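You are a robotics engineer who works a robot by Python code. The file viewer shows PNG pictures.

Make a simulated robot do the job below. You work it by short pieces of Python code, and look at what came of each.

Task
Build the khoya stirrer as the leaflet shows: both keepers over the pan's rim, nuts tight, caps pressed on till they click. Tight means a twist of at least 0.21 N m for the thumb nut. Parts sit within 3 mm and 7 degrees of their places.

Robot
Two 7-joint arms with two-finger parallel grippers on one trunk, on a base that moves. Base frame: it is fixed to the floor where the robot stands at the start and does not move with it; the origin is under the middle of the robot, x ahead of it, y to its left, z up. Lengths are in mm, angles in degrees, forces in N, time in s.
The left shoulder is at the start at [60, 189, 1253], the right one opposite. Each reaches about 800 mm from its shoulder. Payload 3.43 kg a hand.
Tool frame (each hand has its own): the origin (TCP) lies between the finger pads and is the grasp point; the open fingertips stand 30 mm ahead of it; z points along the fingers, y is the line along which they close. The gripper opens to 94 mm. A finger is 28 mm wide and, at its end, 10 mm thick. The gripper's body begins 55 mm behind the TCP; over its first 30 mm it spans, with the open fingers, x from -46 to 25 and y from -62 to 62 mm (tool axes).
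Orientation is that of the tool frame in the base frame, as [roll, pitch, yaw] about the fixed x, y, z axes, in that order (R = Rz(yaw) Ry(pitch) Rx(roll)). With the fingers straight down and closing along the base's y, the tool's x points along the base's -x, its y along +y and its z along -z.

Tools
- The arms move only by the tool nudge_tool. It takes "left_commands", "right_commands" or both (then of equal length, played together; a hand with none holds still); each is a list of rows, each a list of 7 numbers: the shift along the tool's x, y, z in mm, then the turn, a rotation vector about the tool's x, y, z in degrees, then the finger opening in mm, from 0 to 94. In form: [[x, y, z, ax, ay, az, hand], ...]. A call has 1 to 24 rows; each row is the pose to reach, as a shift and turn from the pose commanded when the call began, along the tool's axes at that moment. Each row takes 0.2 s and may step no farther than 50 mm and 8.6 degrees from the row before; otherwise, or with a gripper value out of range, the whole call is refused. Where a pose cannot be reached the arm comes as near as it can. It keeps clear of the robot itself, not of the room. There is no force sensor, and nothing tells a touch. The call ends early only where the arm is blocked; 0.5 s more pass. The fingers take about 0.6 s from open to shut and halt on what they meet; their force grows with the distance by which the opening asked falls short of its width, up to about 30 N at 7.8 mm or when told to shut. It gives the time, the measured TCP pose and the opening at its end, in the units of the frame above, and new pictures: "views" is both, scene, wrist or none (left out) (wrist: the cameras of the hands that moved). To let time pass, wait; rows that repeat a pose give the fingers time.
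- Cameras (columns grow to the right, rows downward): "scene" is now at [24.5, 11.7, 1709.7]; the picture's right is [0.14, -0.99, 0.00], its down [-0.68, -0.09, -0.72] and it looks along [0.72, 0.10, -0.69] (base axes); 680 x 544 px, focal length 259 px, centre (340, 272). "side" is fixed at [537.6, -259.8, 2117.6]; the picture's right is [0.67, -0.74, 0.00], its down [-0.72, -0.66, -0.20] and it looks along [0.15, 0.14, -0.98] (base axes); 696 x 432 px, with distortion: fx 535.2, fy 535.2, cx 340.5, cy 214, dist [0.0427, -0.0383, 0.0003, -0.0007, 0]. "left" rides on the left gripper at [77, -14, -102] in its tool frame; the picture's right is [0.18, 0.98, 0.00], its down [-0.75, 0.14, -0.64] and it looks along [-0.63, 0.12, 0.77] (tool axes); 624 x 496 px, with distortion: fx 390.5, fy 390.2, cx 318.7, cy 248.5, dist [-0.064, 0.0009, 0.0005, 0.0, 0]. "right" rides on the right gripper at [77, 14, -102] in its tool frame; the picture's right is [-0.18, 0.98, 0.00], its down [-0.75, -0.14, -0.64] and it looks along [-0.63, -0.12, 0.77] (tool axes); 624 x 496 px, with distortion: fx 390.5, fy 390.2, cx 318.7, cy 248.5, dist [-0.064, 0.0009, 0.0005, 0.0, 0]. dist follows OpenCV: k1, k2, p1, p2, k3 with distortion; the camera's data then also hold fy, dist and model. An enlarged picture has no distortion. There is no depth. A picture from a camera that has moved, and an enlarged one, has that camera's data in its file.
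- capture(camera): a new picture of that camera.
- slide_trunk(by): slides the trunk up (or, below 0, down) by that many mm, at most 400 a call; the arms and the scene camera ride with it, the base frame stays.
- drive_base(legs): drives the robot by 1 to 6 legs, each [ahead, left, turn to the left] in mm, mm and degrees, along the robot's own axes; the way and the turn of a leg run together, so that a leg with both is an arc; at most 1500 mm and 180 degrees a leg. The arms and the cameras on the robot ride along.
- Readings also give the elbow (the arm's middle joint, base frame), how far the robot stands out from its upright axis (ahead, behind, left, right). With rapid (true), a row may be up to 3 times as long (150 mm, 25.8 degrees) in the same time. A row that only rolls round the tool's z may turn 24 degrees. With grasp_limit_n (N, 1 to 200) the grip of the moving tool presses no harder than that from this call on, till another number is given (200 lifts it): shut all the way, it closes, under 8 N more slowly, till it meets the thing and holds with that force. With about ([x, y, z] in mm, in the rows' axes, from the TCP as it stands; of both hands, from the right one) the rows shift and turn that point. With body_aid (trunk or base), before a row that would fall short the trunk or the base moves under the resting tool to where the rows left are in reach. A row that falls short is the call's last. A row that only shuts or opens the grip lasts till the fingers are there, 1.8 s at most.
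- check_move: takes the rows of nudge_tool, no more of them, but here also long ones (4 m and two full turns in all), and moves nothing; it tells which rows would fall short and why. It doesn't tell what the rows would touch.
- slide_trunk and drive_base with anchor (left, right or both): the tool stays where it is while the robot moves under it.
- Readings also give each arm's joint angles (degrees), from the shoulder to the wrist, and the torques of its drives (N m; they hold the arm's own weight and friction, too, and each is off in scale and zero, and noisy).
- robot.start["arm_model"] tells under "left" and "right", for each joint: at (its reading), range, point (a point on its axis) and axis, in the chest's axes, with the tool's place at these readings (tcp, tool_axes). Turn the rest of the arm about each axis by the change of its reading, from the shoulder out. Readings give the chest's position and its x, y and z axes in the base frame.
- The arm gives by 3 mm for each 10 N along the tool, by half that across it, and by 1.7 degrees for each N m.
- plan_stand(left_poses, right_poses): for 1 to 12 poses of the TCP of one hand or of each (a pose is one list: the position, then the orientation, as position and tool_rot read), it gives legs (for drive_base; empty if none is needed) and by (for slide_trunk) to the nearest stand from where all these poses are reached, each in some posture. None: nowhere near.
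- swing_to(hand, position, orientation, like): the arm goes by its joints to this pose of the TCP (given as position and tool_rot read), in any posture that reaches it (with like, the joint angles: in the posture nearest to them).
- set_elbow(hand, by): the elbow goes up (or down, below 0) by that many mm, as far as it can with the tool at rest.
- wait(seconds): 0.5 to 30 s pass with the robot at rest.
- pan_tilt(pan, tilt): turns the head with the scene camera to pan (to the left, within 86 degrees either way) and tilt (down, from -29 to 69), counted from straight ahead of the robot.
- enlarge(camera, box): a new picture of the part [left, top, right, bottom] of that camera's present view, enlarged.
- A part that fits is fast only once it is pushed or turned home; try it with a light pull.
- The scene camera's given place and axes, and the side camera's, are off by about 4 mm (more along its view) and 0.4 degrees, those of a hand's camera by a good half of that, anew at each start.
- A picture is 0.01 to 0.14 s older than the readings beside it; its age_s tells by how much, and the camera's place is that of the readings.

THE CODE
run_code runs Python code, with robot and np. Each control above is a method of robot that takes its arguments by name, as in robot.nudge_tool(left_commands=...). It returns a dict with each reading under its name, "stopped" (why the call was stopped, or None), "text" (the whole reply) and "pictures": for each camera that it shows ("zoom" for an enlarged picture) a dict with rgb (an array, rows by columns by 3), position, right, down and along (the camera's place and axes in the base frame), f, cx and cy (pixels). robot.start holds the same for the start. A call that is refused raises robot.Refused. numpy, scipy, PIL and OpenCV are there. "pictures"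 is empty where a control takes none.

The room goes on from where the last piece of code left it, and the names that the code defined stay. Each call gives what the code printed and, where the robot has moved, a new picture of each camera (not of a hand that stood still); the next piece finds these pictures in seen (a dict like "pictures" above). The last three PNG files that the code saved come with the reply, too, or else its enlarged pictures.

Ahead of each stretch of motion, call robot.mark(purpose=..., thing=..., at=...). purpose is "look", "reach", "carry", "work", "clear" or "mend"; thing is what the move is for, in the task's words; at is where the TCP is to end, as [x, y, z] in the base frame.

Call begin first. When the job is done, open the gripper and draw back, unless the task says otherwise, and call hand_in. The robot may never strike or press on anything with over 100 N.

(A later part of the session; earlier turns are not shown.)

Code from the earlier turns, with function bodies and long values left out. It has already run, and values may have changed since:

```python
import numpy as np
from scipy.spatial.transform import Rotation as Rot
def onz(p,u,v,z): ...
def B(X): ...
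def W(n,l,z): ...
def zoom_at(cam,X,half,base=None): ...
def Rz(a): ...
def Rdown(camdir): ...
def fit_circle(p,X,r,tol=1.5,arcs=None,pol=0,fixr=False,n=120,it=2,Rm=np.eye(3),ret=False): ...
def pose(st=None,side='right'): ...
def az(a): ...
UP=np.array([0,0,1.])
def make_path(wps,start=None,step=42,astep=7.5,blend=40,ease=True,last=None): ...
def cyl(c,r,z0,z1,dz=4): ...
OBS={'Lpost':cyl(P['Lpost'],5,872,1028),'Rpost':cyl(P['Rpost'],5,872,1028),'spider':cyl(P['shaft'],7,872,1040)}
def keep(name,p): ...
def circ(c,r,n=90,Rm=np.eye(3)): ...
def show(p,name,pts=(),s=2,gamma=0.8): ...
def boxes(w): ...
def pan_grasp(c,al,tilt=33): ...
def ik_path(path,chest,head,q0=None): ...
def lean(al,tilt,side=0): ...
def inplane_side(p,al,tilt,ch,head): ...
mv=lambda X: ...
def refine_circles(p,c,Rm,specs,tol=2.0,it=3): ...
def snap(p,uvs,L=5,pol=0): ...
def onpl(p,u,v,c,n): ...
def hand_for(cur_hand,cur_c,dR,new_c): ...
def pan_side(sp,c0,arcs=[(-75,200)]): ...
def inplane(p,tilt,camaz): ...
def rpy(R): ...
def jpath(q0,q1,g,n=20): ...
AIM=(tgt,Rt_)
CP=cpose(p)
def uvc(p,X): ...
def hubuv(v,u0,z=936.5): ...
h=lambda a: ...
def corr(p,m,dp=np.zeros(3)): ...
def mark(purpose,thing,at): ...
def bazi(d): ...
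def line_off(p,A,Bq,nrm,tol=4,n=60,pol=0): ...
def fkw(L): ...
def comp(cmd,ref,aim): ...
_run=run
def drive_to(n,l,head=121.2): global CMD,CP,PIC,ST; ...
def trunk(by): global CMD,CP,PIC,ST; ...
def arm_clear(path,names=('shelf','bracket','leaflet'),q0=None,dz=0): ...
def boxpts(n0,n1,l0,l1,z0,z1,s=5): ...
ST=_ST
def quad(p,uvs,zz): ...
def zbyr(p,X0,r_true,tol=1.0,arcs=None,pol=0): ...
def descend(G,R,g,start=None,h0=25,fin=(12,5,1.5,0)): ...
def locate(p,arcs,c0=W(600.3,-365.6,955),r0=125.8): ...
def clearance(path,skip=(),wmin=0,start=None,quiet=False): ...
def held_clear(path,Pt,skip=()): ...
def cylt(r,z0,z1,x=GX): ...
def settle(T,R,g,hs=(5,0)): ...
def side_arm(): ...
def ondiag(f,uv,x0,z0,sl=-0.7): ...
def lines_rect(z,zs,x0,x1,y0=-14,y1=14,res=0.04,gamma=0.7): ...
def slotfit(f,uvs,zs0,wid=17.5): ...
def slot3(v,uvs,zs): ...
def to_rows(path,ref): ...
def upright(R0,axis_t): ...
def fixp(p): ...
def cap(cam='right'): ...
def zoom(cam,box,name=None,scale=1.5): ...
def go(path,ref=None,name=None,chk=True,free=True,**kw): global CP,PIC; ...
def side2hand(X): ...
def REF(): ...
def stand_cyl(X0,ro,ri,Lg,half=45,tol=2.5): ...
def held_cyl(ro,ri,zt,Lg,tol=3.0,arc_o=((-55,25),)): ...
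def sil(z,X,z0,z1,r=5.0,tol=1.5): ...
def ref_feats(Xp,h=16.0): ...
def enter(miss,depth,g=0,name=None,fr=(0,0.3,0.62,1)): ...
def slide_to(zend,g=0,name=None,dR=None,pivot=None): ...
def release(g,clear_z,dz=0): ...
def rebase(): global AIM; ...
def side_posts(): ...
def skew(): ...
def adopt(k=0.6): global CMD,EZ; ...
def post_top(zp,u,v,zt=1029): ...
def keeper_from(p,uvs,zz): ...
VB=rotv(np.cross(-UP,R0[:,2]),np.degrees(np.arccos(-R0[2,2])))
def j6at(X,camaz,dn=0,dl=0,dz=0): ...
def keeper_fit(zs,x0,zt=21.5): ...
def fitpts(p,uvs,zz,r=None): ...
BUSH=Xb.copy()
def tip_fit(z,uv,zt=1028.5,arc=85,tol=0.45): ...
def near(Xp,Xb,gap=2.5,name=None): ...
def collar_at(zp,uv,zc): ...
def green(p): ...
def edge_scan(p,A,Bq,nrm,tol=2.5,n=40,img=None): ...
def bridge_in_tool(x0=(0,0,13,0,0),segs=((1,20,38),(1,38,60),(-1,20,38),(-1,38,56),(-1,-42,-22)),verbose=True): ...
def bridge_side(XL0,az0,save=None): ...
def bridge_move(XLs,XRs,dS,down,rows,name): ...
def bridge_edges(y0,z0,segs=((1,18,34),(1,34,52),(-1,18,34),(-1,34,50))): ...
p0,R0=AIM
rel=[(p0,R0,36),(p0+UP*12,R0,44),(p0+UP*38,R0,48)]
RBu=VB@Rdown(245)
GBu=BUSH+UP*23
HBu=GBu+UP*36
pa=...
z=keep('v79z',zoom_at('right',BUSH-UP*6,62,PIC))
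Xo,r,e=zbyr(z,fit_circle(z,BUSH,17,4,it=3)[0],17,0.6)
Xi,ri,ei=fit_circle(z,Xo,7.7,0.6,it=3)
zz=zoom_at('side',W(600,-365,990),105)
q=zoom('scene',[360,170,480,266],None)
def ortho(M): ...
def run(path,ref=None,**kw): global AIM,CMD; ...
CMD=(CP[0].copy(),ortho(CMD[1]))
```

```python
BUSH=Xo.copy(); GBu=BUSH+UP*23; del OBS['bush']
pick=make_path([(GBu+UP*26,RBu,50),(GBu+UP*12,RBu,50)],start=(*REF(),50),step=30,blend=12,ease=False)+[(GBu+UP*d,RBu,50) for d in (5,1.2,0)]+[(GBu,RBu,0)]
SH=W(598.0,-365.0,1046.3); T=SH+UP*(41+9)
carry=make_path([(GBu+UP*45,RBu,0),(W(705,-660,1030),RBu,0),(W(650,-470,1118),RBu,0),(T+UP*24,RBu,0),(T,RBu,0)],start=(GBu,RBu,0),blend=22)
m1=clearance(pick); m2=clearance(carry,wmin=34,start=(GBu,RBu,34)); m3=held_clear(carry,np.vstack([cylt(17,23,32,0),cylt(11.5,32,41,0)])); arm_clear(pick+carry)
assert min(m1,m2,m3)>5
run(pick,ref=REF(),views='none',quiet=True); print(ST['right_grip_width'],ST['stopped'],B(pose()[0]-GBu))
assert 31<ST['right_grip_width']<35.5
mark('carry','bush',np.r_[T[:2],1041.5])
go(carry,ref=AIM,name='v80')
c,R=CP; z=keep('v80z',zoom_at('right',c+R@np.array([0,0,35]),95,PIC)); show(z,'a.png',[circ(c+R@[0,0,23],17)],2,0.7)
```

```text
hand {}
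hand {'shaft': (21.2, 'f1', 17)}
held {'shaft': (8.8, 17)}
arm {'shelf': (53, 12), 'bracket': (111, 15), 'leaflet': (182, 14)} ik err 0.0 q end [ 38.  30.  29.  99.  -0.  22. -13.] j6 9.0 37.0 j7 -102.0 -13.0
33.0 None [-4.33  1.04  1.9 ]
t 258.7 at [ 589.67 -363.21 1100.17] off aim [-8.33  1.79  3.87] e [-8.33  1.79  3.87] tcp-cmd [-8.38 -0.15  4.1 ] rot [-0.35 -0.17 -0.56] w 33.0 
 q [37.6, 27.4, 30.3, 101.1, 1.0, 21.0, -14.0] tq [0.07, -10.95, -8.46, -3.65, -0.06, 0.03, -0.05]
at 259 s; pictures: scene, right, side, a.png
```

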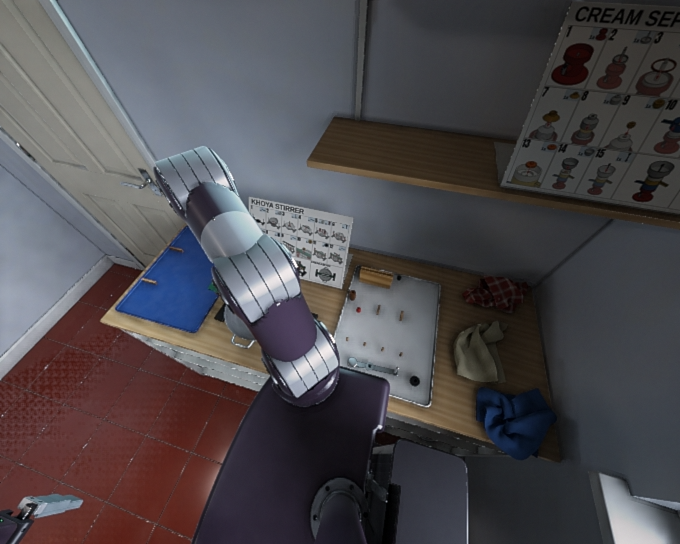

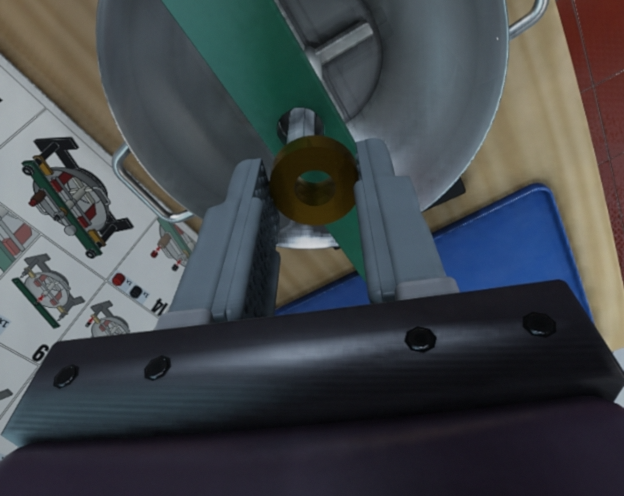

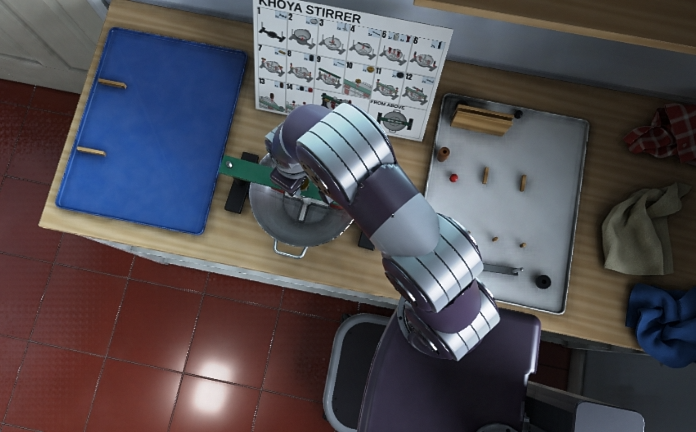

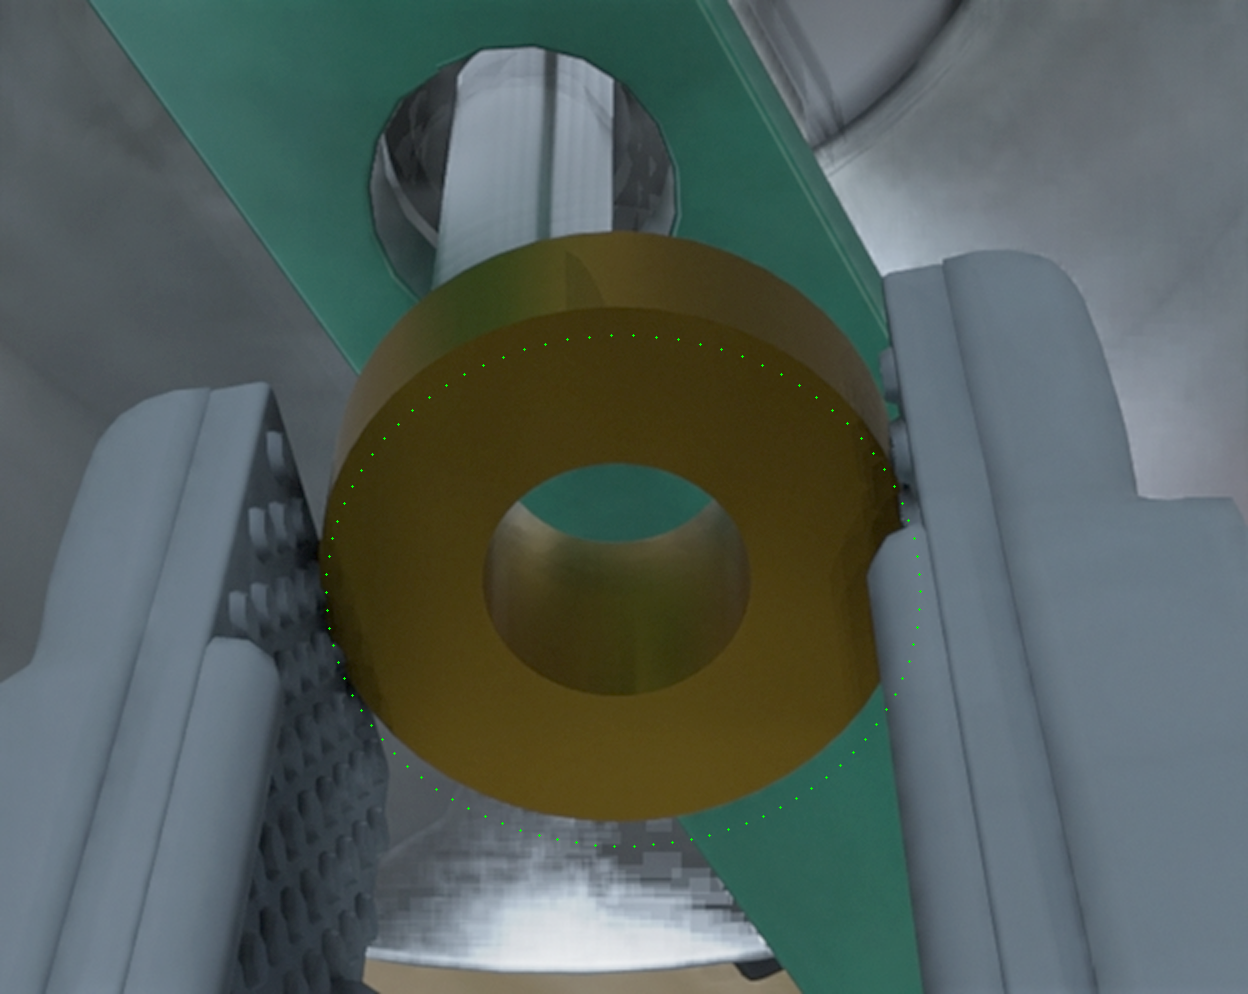

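```python
adopt(0.75); rebase(); CMD=(CP[0].copy(),ortho(CMD[1]))
X0=onz(z,*h((617,579)),c[2]-24); Xi,ri,e=fit_circle(z,X0,7.7,1.0,it=3); Xo,ro,e2=zbyr(z,Xi,17,0.8,arcs=[(245-75,245+75),(65-50,65+50)]); 
Xi2,_,_=zbyr(z,Xi,7.71,0.4); print('bush top',R.T@(Xo-c),e2,R.T@(Xi2-c))
Xf,_,e3=fit_circle(z,Xo-UP*9,17,1.0,arcs=[(245-55,245+55)],fixr=True,it=3); print('flange bottom',R.T@(Xf-c),e3)
Xl,_,e4=fitpts(z,[(521,503),(550,526),(585,539),(620,542),(655,537),(690,521),(714,499)],Xo[2]-18,7.71); print('bore bottom',R.T@(Xl-c),e4)
zh=zoom_at('right',onz(z,*h((524,180)),1009.5),45,PIC); Xh,rh,eh=fit_circle(zh,onz(z,*h((524,180)),1009.5),12.1,1.0,arcs=[(245-105,245+85)],it=3); print('hole',B(Xh),rh,eh,'miss',B(Xh-Xl))
show(zh,'a.png',[circ(Xh,rh)],2,0.7)
s,o,sl,wd,e5=sil(zh,Xh,1003,1018,r=6.3,tol=1.8); print('shaft sideways',o,sl,wd,e5,B(s))
```

```text
bush top [ 1.12 -0.19 24.16] 0.02807971697589906 [ 1.32 -0.15 23.82]
flange bottom [ 1.38 -0.23 33.16] 0.013367991081224773
bore bottom [ 0.95 -0.43 42.16] 0.06008565595657611
hole [ 598.61 -364.14 1009.5 ] 11.938543365243888 0.050511964698383593 miss [  9.1  -0.1 -48.5]
shaft sideways 0.387479564813911 0.06286264493607809 13.19080047574312 0.07993070839986133 [-0.75  0.66  0.  ]
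at 259 s; pictures: a.png
```

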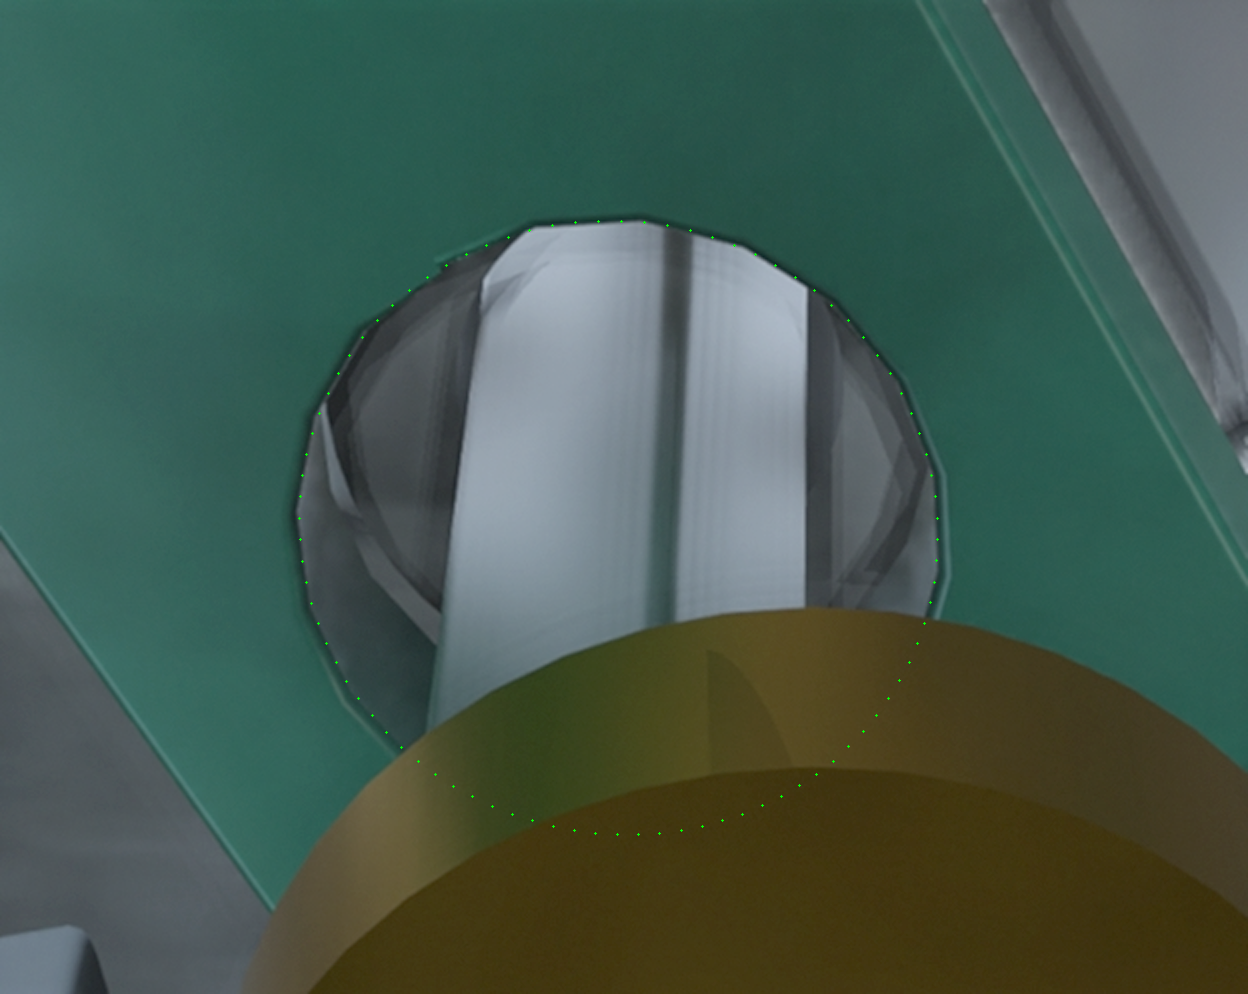

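```python
BT=np.array([1.2,-0.25,24.0]); p0,R0=REF(); sh=W(8.7,-0.1,0)-W(0,0,0); d=Xl[2]-1038.6
go([(p0+sh*0.6-UP*2,R0,0),(p0+sh-UP*6.5,R0,0),(p0+sh-UP*(d-5),R0,0),(p0+sh-UP*d,R0,0)],ref=REF(),name='v81')
c,R=CP; z=keep('v81z',zoom_at('right',c+R@np.array([1,0,38]),75,PIC)); Xb=c+R@(BT+[0,0,18])
show(z,'a.png',[circ(np.r_[Xb[:2],1009.5],12),circ(np.r_[Xb[:2],1046.3],3)],2,0.7)
```

```text
t 259.8 at [ 599.03 -364.9  1081.73] off aim [ 0.66 -1.59  0.96] e [ 0.66 -1.59  1.42] tcp-cmd [-0.45 -1.84  0.53] rot [-0.13  0.01 -0.18] w 33.0 
 q [38.9, 30.7, 30.9, 98.7, 1.0, 19.5, -15.3] tq [0.04, -11.63, -8.21, -3.25, -0.02, -0.05, -0.06]
at 260 s; pictures: scene, right, side, a.png
```

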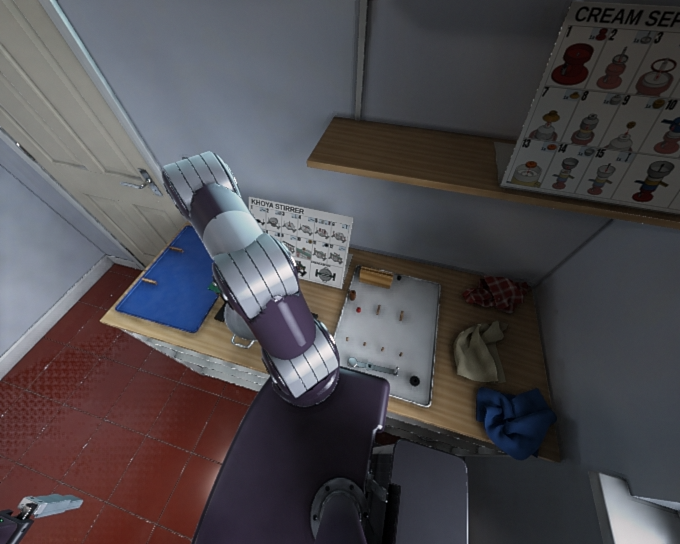

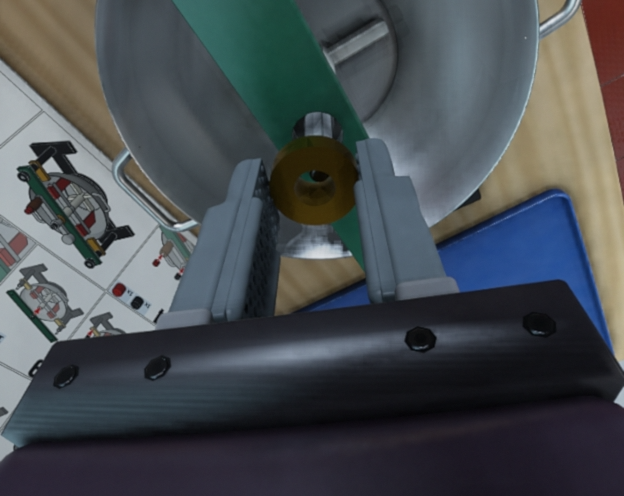

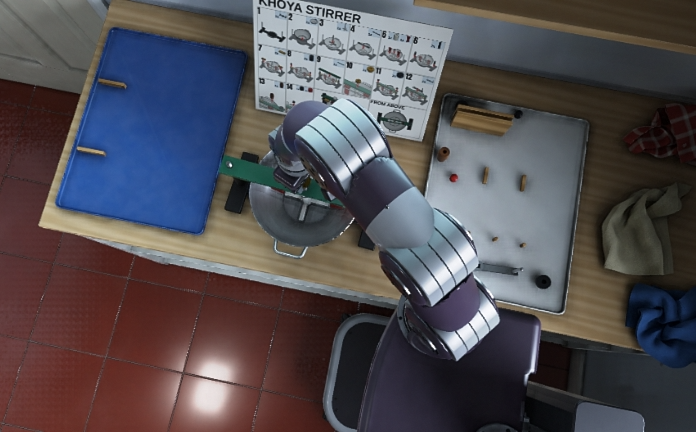

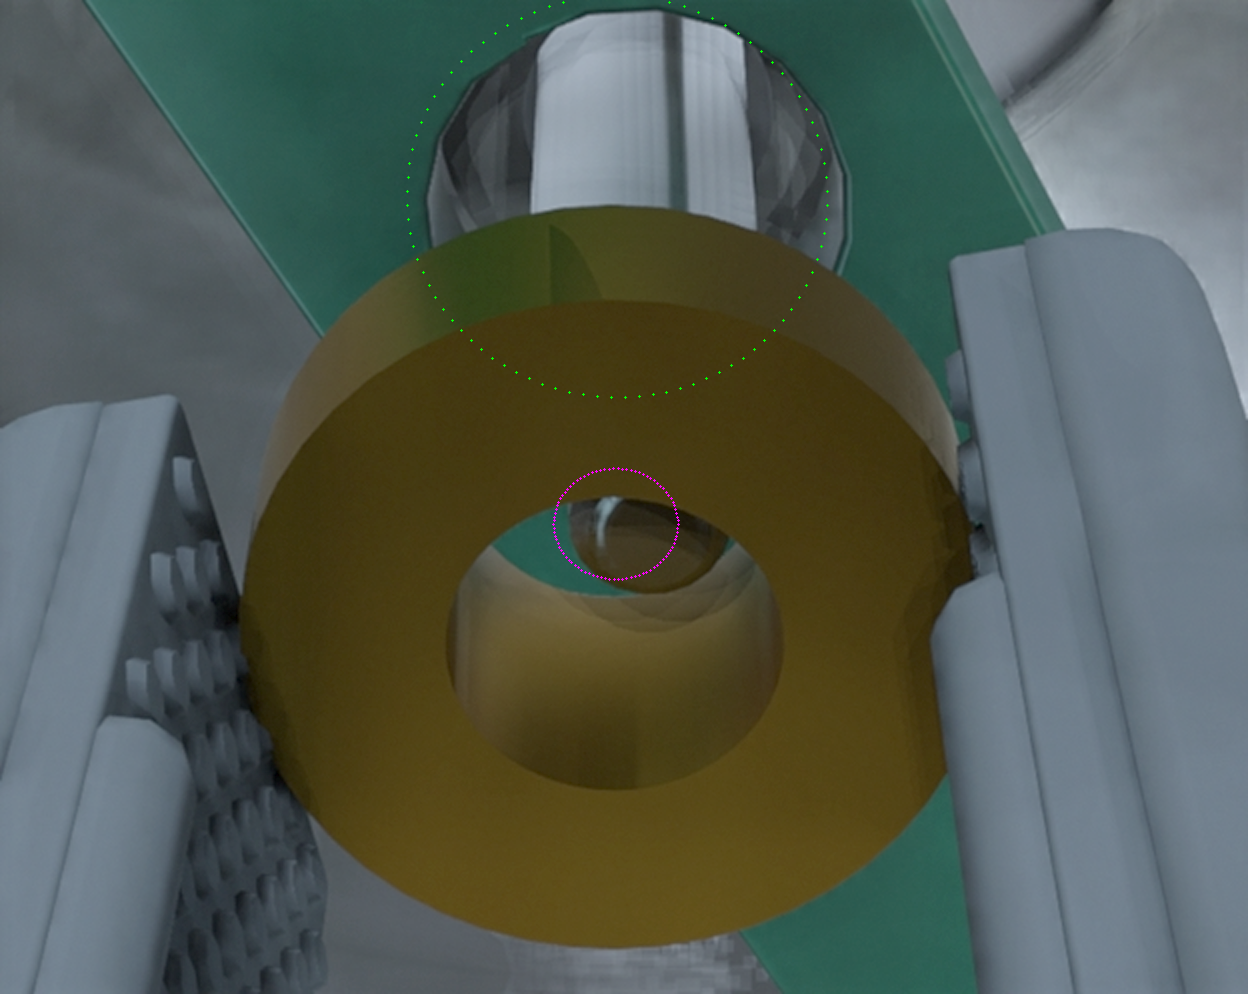

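```python
def hole_fit(X0,zt,arcs,half=50):
    zh=zoom_at('right',X0,half,PIC); Xh,rh,eh=fit_circle(zh,X0,12.1,1.0,arcs=arcs,it=3); return Xh,rh,eh,zh
Xh,rh,eh,zh=hole_fit(onz(z,*h((638,215)),1009.5),1009.5,[(245-80,245+70)]); print('hole',B(Xh),rh,eh,'miss',R.T@(Xh-Xb))
Xt,_,e=fitpts(z,[(569,515),(575,550),(605,581),(650,593),(700,579),(728,545)],1045.3,3.95); print('tip miss',R.T@(Xt-Xb),e)
```

```text
hole [ 598.09 -364.59 1009.5 ] 11.903380201582126 0.0496835933802533 miss [-0.93  0.8  30.23]
tip miss [-0.77  1.63 -5.56] 0.04110825078900371
at 260 s; pictures: 674_zoom.png
```

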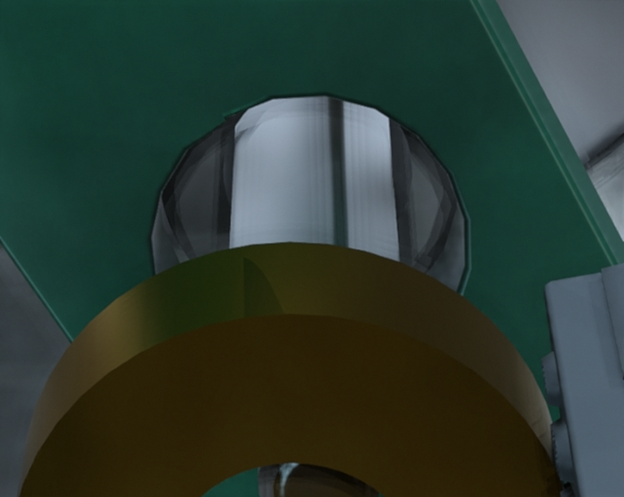

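```python
lag,dt=enter(R@np.array([-0.85,1.35,0]),11,name='v82',fr=(0.08,0.3,0.62,1))
if lag<2.8 and dt[0]<1.5:
    p0,R0=AIM; d=CP[0][2]-42-1011.8
    go([(p0-UP*x,R0,0) for x in (d*0.4,d*0.82,d)],ref=AIM,name='v83')
c,R=CP; z=keep('v83z',zoom_at('right',c+R@np.array([1,0,30]),85,PIC)); Xb=c+R@(BT+[0,0,18])
show(z,'a.png',[circ(np.r_[Xb[:2],1009.5],12),circ(np.r_[Xb[:2],1046.3],3),np.array([np.r_[Xb[:2],1009.5]+az(85.6)*t+az(175.6)*sg*19.9 for t in range(-70,40,3) for sg in (1,-1)])],2,0.7)
```

```text
t 261.0 at [ 597.57 -364.95 1069.88] off aim [-0.59 -1.38 -0.85] e [ 0.08 -2.97 -0.28] tcp-cmd [ 0.83 -2.71 -0.37] rot [-0.24 -0.01 -0.13] w 33.0 
 q [38.8, 32.5, 31.5, 97.6, 1.3, 18.1, -15.5] tq [0.68, -11.25, -8.19, -3.45, -0.05, -0.04, -0.08]
lag -0.8 dtq [ 0.38  0.02 -0.2 ]
t 261.9 at [ 598.11 -365.45 1054.1 ] off aim [-0.04 -1.88 -0.55] e [ 0.62 -3.48  0.31] tcp-cmd [-1.6  -2.29 -0.69] rot [-0.16 -0.08 -0.12] w 33.0 
 q [38.7, 34.8, 32.4, 96.3, 1.2, 16.2, -15.4] tq [-0.08, -11.19, -7.62, -2.39, -0.12, 0.12, -0.01]
at 262 s; pictures: scene, right, side, a.png
```

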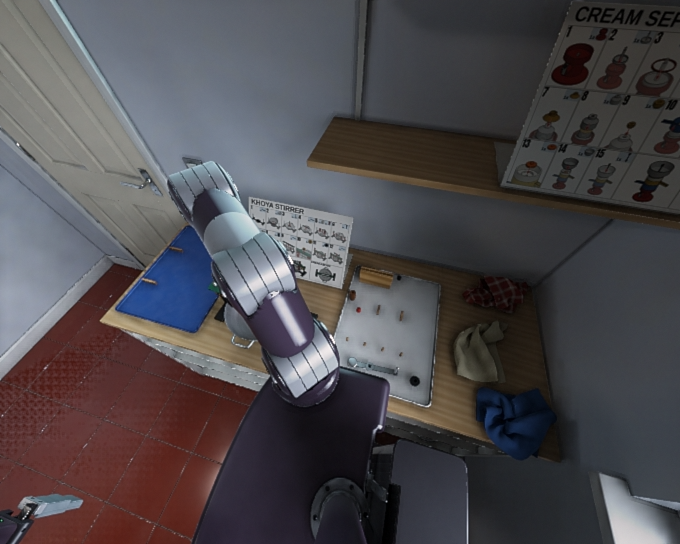

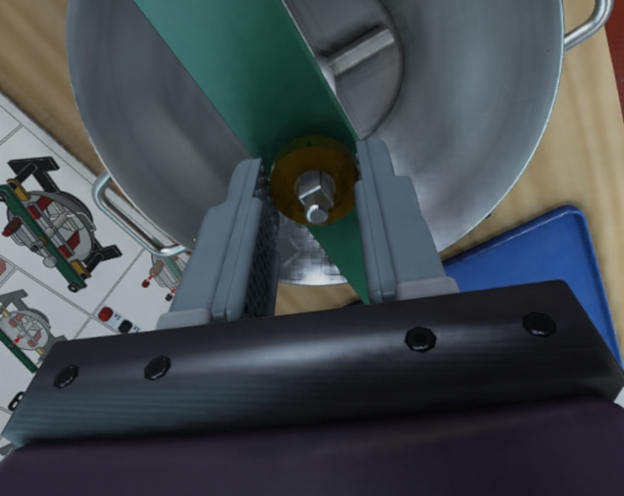

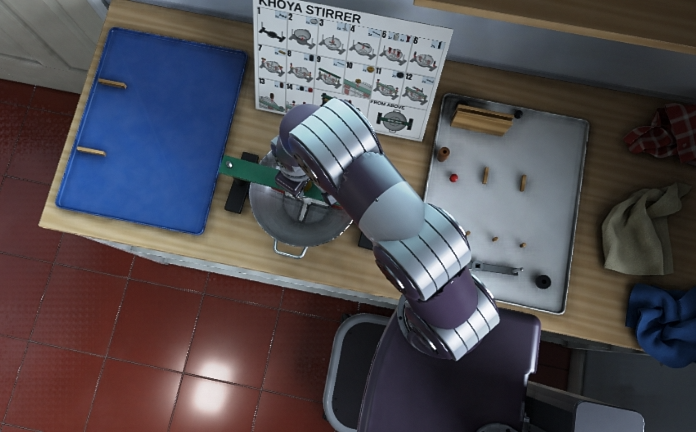

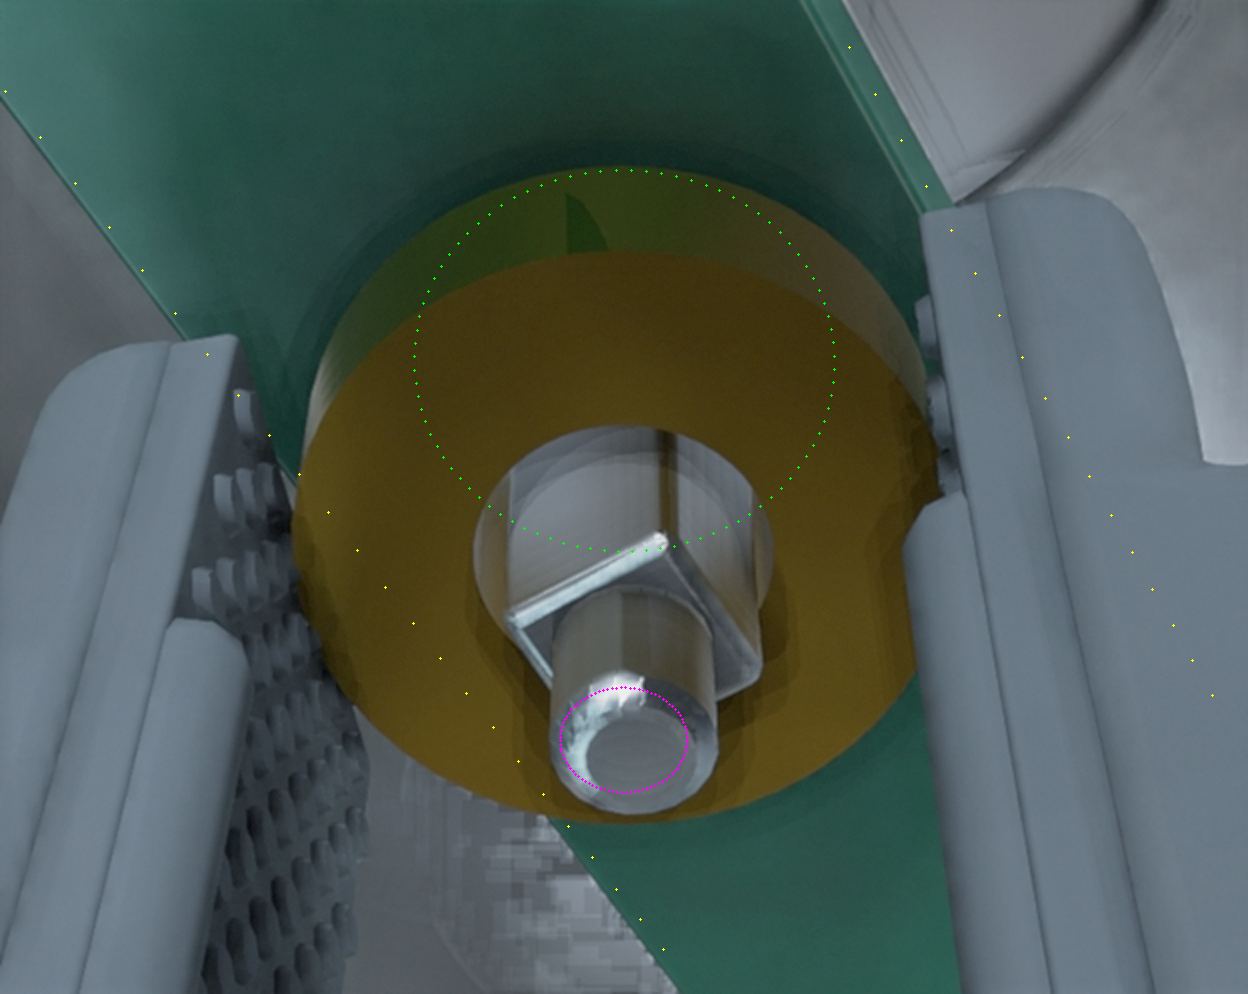

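```python
lag,dt=enter(W(0.8,1.0,0)-W(0,0,0),5.8,name='v84',fr=(0.05,0.3,0.65,1))
c,R=CP; z=keep('v84z',zoom_at('right',c+R@np.array([1,0,30]),85,PIC)); Xb=c+R@(BT+[0,0,18])
show(z,'a.png',[circ(np.r_[Xb[:2],1009.5],12),circ(np.r_[Xb[:2],1046.3],3),np.array([np.r_[Xb[:2],1009.5]+az(85.6)*t+az(175.6)*sg*19.9 for t in range(-70,40,3) for sg in (1,-1)])],2,0.7)
```

```text
t 263.1 at [ 598.6  -364.4  1048.74] off aim [-0.31  0.05  0.45] e [ 0.31 -3.43  1.21] tcp-cmd [-1.04 -2.01  0.81] rot [-0.1   0.01 -0.09] w 33.0 
 q [38.8, 35.8, 32.4, 95.5, 1.4, 16.0, -15.6] tq [0.32, -11.3, -7.95, -3.37, -0.06, -0.02, -0.07]
lag 0.7 dtq [-0.11 -0.33 -0.98]
at 263 s; pictures: scene, right, side, a.png
```

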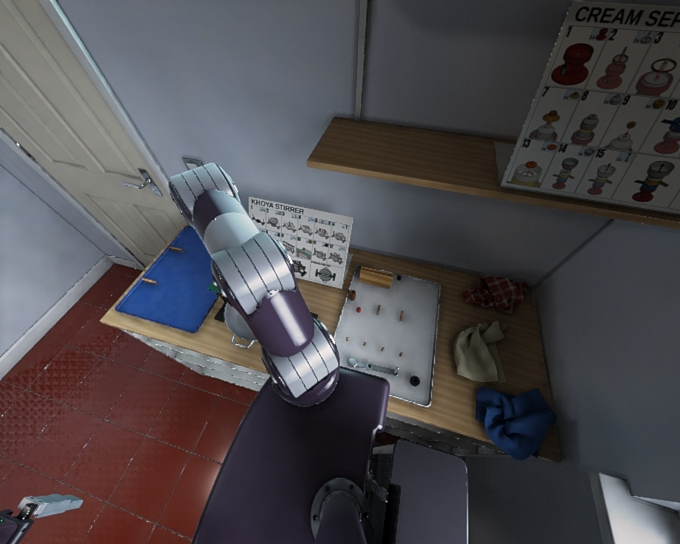

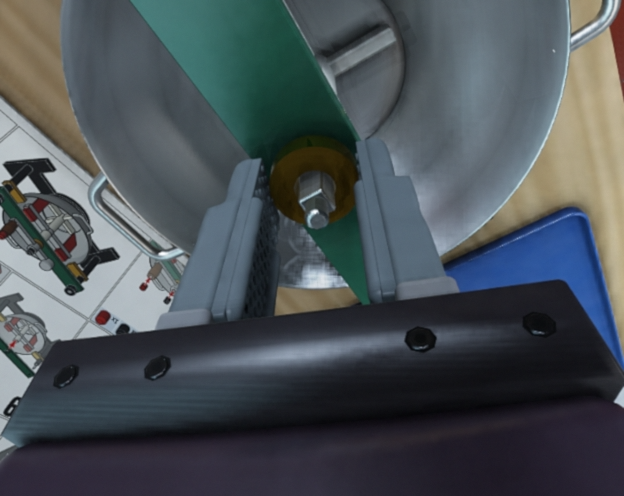

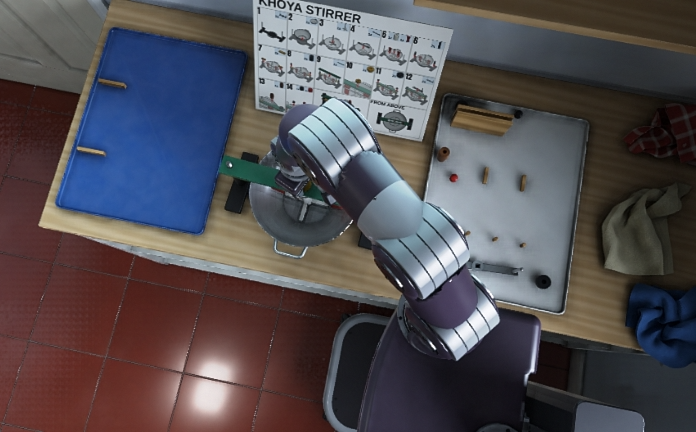

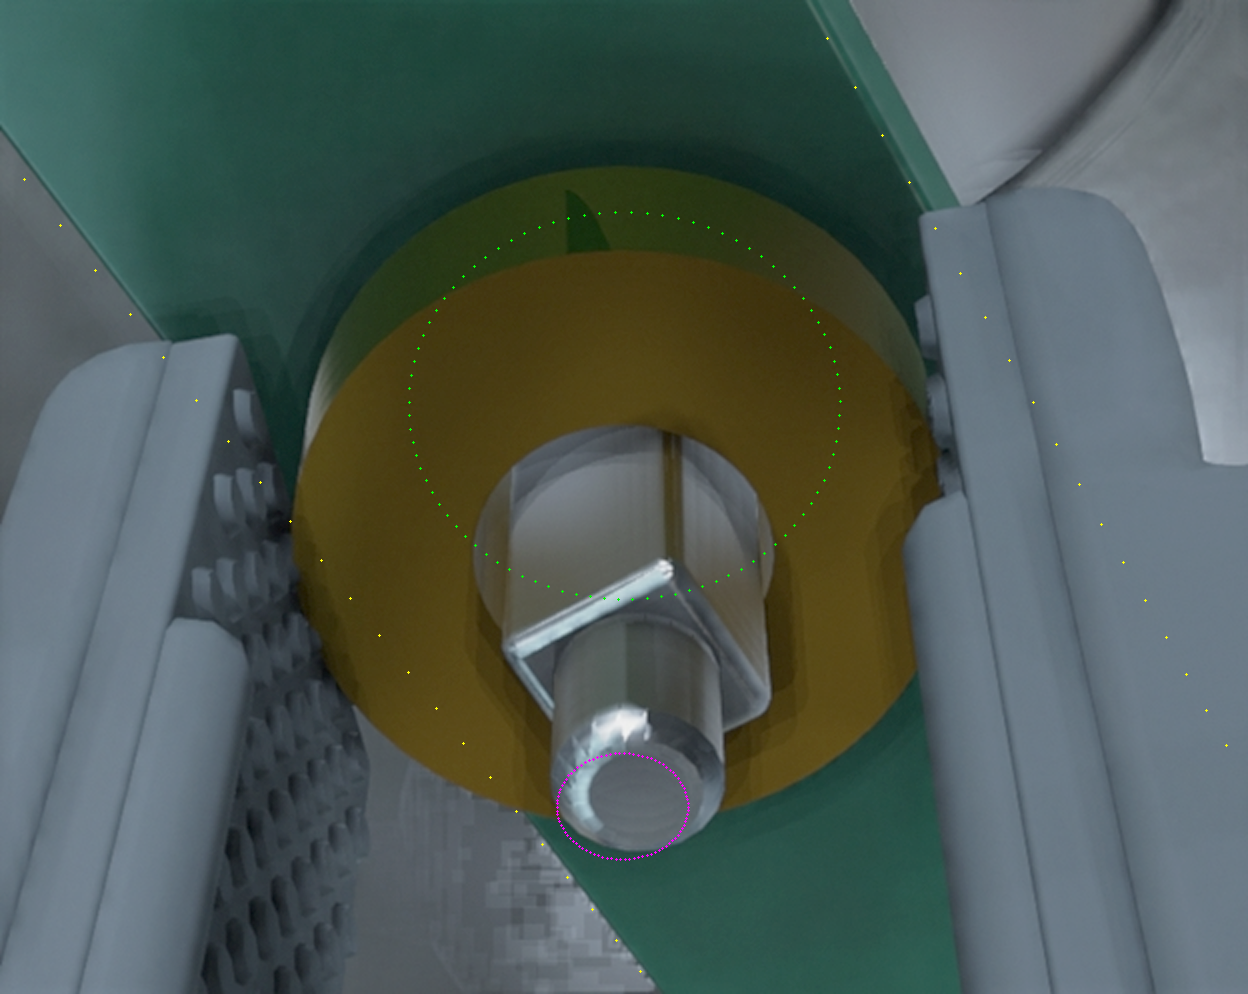

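```python
lag,dt=enter(R@np.array([0.1,0.3,0]),7.4,name='v85',fr=(0.35,0.75,1))
c,R=CP; z=keep('v85z',zoom_at('right',c+R@np.array([1,0,30]),85,PIC)); Xb=c+R@(BT+[0,0,9])
show(z,'a.png',[np.array([Xb+az(85.6)*t+az(175.6)*sg*19.9 for t in range(-70,40,3) for sg in (1,-1)])],2,0.7)
```

```text
t 263.8 at [ 597.31 -363.27 1043.74] off aim [-0.98  1.1   2.4 ] e [-0.67 -2.32  3.25] tcp-cmd [ 1.1  -2.69  2.01] rot [-0.16 -0.11 -0.21] w 33.0 
 q [38.7, 36.7, 32.7, 94.9, 1.5, 15.4, -15.6] tq [0.47, -10.16, -7.09, -2.94, -0.03, -0.05, -0.05]
lag 2.8 dtq [1.14 0.86 0.43]
at 264 s; pictures: scene, right, side, a.png
```

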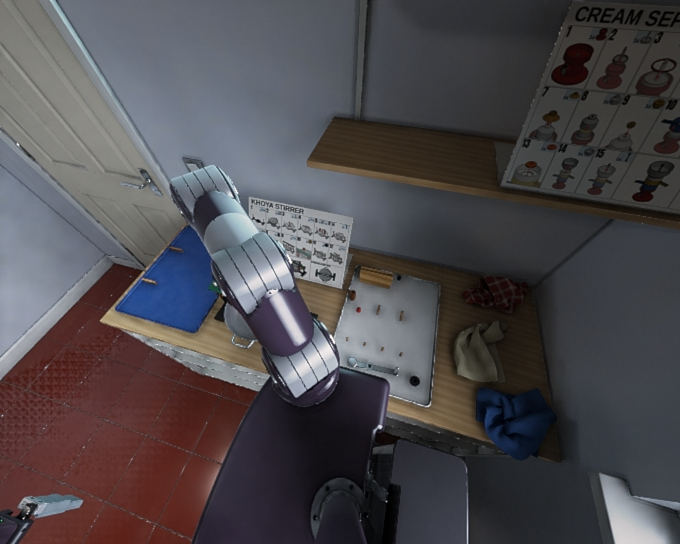

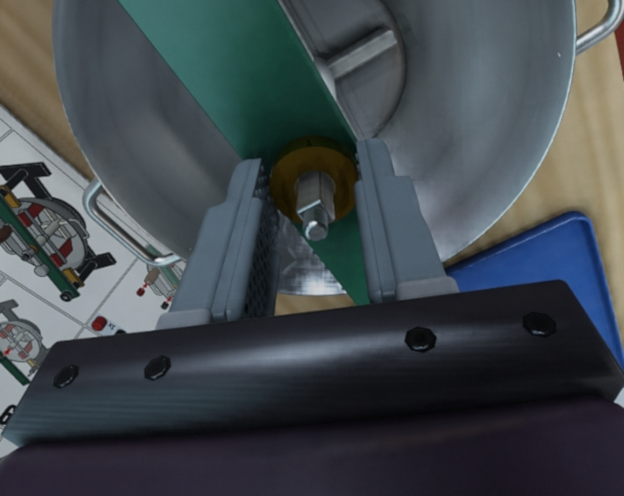

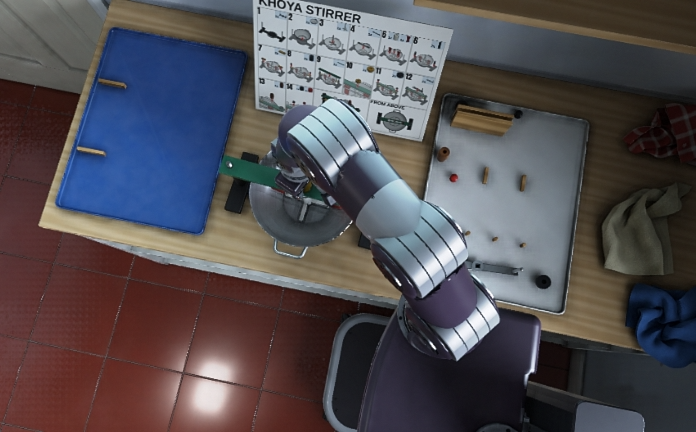

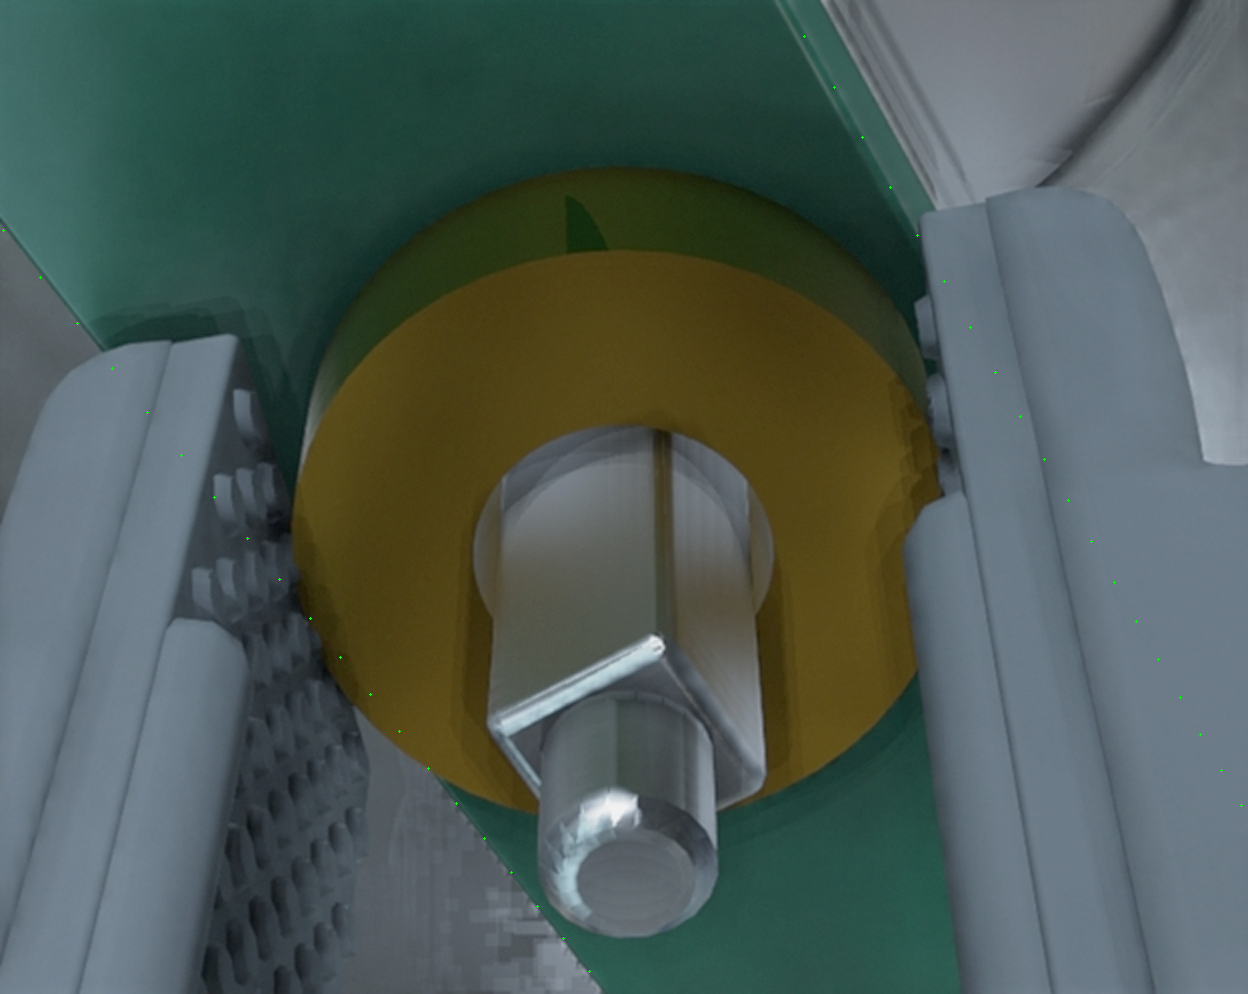

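```python
OBS['bushon']=cyl(Xb,17,1009.5,1018.5)
sb=cap('side'); q=zoom_at('side',W(900,-740,880),75,sb); show(q,'a.png',[circ(W(899,-692,878),16),circ(W(906,-831,876),9)],2,0.6)
print('back edge',[B(onz(sb,u,v,857)).round() for u,v in ((450,61),(520,72),(620,88))])
sc=cap('scene'); q2=zoom_at('scene',W(900,-740,880),45,sc); show(q2,'b.png',[],2,0.6)
print(ST['chest position'],{k:(np.array([B(x) for x in OBS[k]]).min(0).round(),np.array([B(x) for x in OBS[k]]).max(0).round()) for k in ('shelf','bracket','leaflet','nut2','capK','grip')})
```

```text
back edge [array([1026., -647.,  857.]), array([1030., -825.,  857.]), array([ 1034., -1075.,   857.])]
[522.8, -509.8, 1348.3] {'shelf': (array([  795., -1400.,  1417.]), array([1050., -515., 1441.])), 'bracket': (array([ 835., -600., 1387.]), array([1055., -600., 1407.])), 'leaflet': (array([ 801., -611.,  861.]), array([ 942., -181., 1161.])), 'nut2': (array([ 886., -705.,  866.]), array([ 918., -673.,  885.])), 'capK': (array([ 901., -836.,  866.]), array([ 919., -818.,  885.])), 'grip': (array([ 756., -674.,  866.]), array([ 782., -648.,  915.]))}
at 264 s; pictures: a.png, b.png
```

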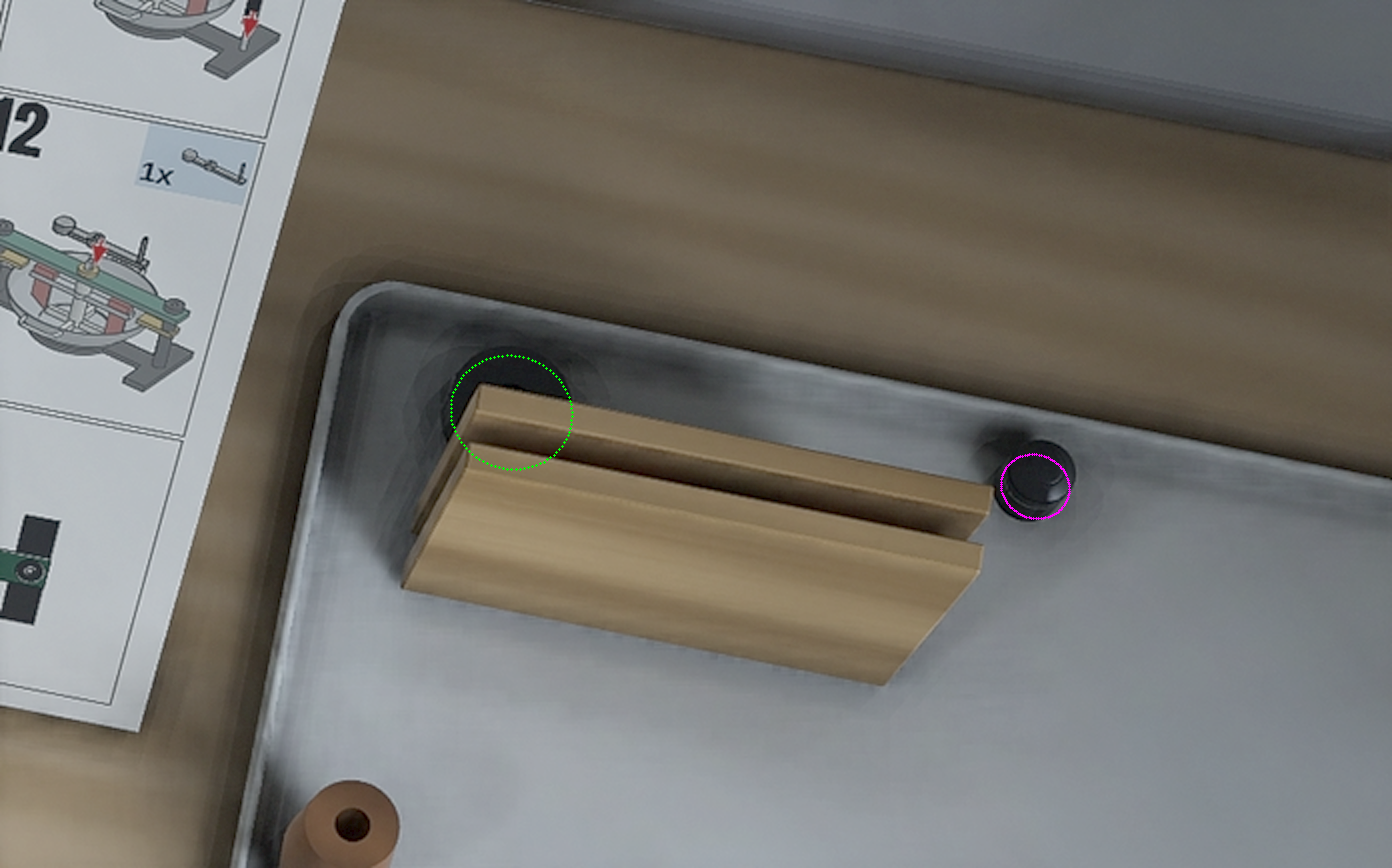

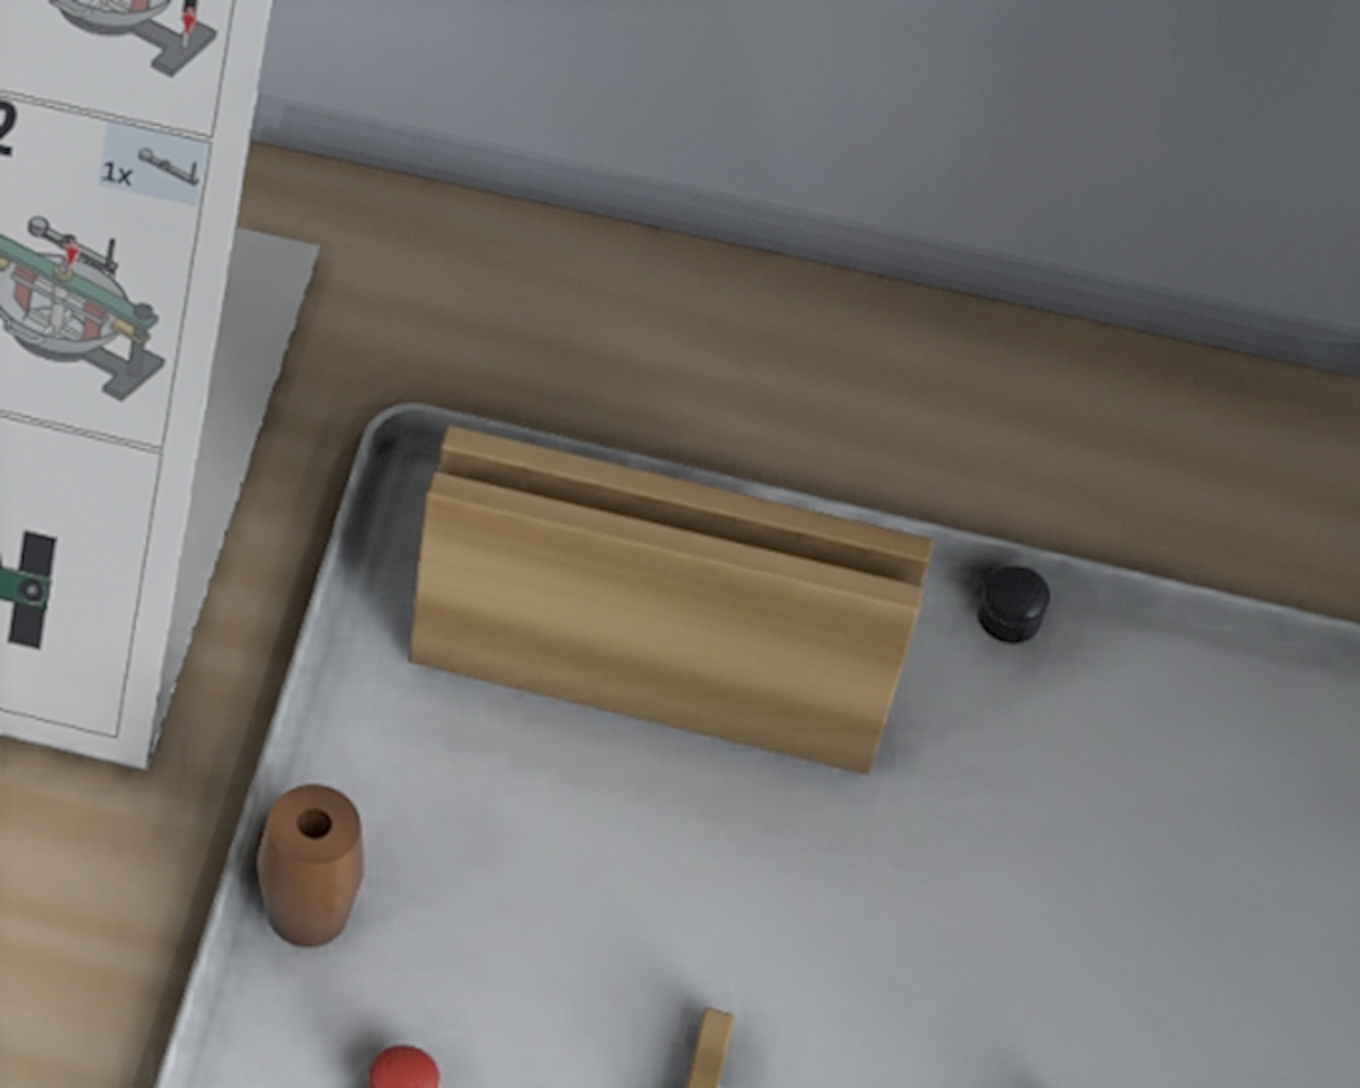

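```python
N2=W(901.5,-690,883); RN=VB@Rdown(180); GN=N2+UP*18; HN=N2+UP*112
OBS['leafback']=np.array([W(942+(1000-942)*t,l_,1161-300*t) for t in np.linspace(0,1,40) for l_ in np.linspace(-611,-181,60)])
p0,R0=AIM; rel=[(p0+UP*1.5,R0,48),(p0+UP*14,R0,48),(p0+UP*40,R0,48)]
pa=rel+make_path([(p0+UP*48+az(300)*40,R0,48),(W(690,-600,1050),VB@Rdown(215),48),(W(780,-700,1003),VB@Rdown(190),48),(HN,RN,48)],start=rel[-1],blend=30)
dn=[(GN+UP*d,RN,48) for d in (70,40,15,0)]
m=clearance(pa[1:]+dn,start=(*CP,48),skip=('nut2',))
for dz in (0,-30,-60): arm_clear(pa+dn,dz=dz)
print(robot.check_move(right_commands=to_rows([pa[5],pa[10],pa[-1]]+dn,AIM))['text'][:600])
```

```text
hand {'leaflet': (19.7, 'body2', 19), 'shaft': (8.1, 'f1', 2), 'rack': (4.0, 'body', 19), 'whiteon': (23.6, 'f2', 0), 'bridge': (6.8, 'f2', 0), 'bushon': (6.6, 'f1', 0), 'leafback': (16.6, 'body2', 15)}
arm {'shelf': (17, 14), 'bracket': (59, 16), 'leaflet': (35, 19)} ik err 0.0 q end [94. 99.  2. 31. -0. 48. -4.] j6 10.0 48.0 j7 -25.0 -4.0
arm {'shelf': (22, 14), 'bracket': (61, 16), 'leaflet': (35, 19)} ik err 0.0 q end [94. 89.  6. 39. -0. 46. -4.] j6 14.0 46.0 j7 -25.0 -4.0
arm {'shelf': (29, 14), 'bracket': (65, 16), 'leaflet': (35, 19)} ik err 0.0 q end [94. 82.  9. 44. -0. 45. -4.] j6 18.0 48.0 j7 -25.0 -4.0
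every row is in reach
at 264 s; pictures: scene, side
```

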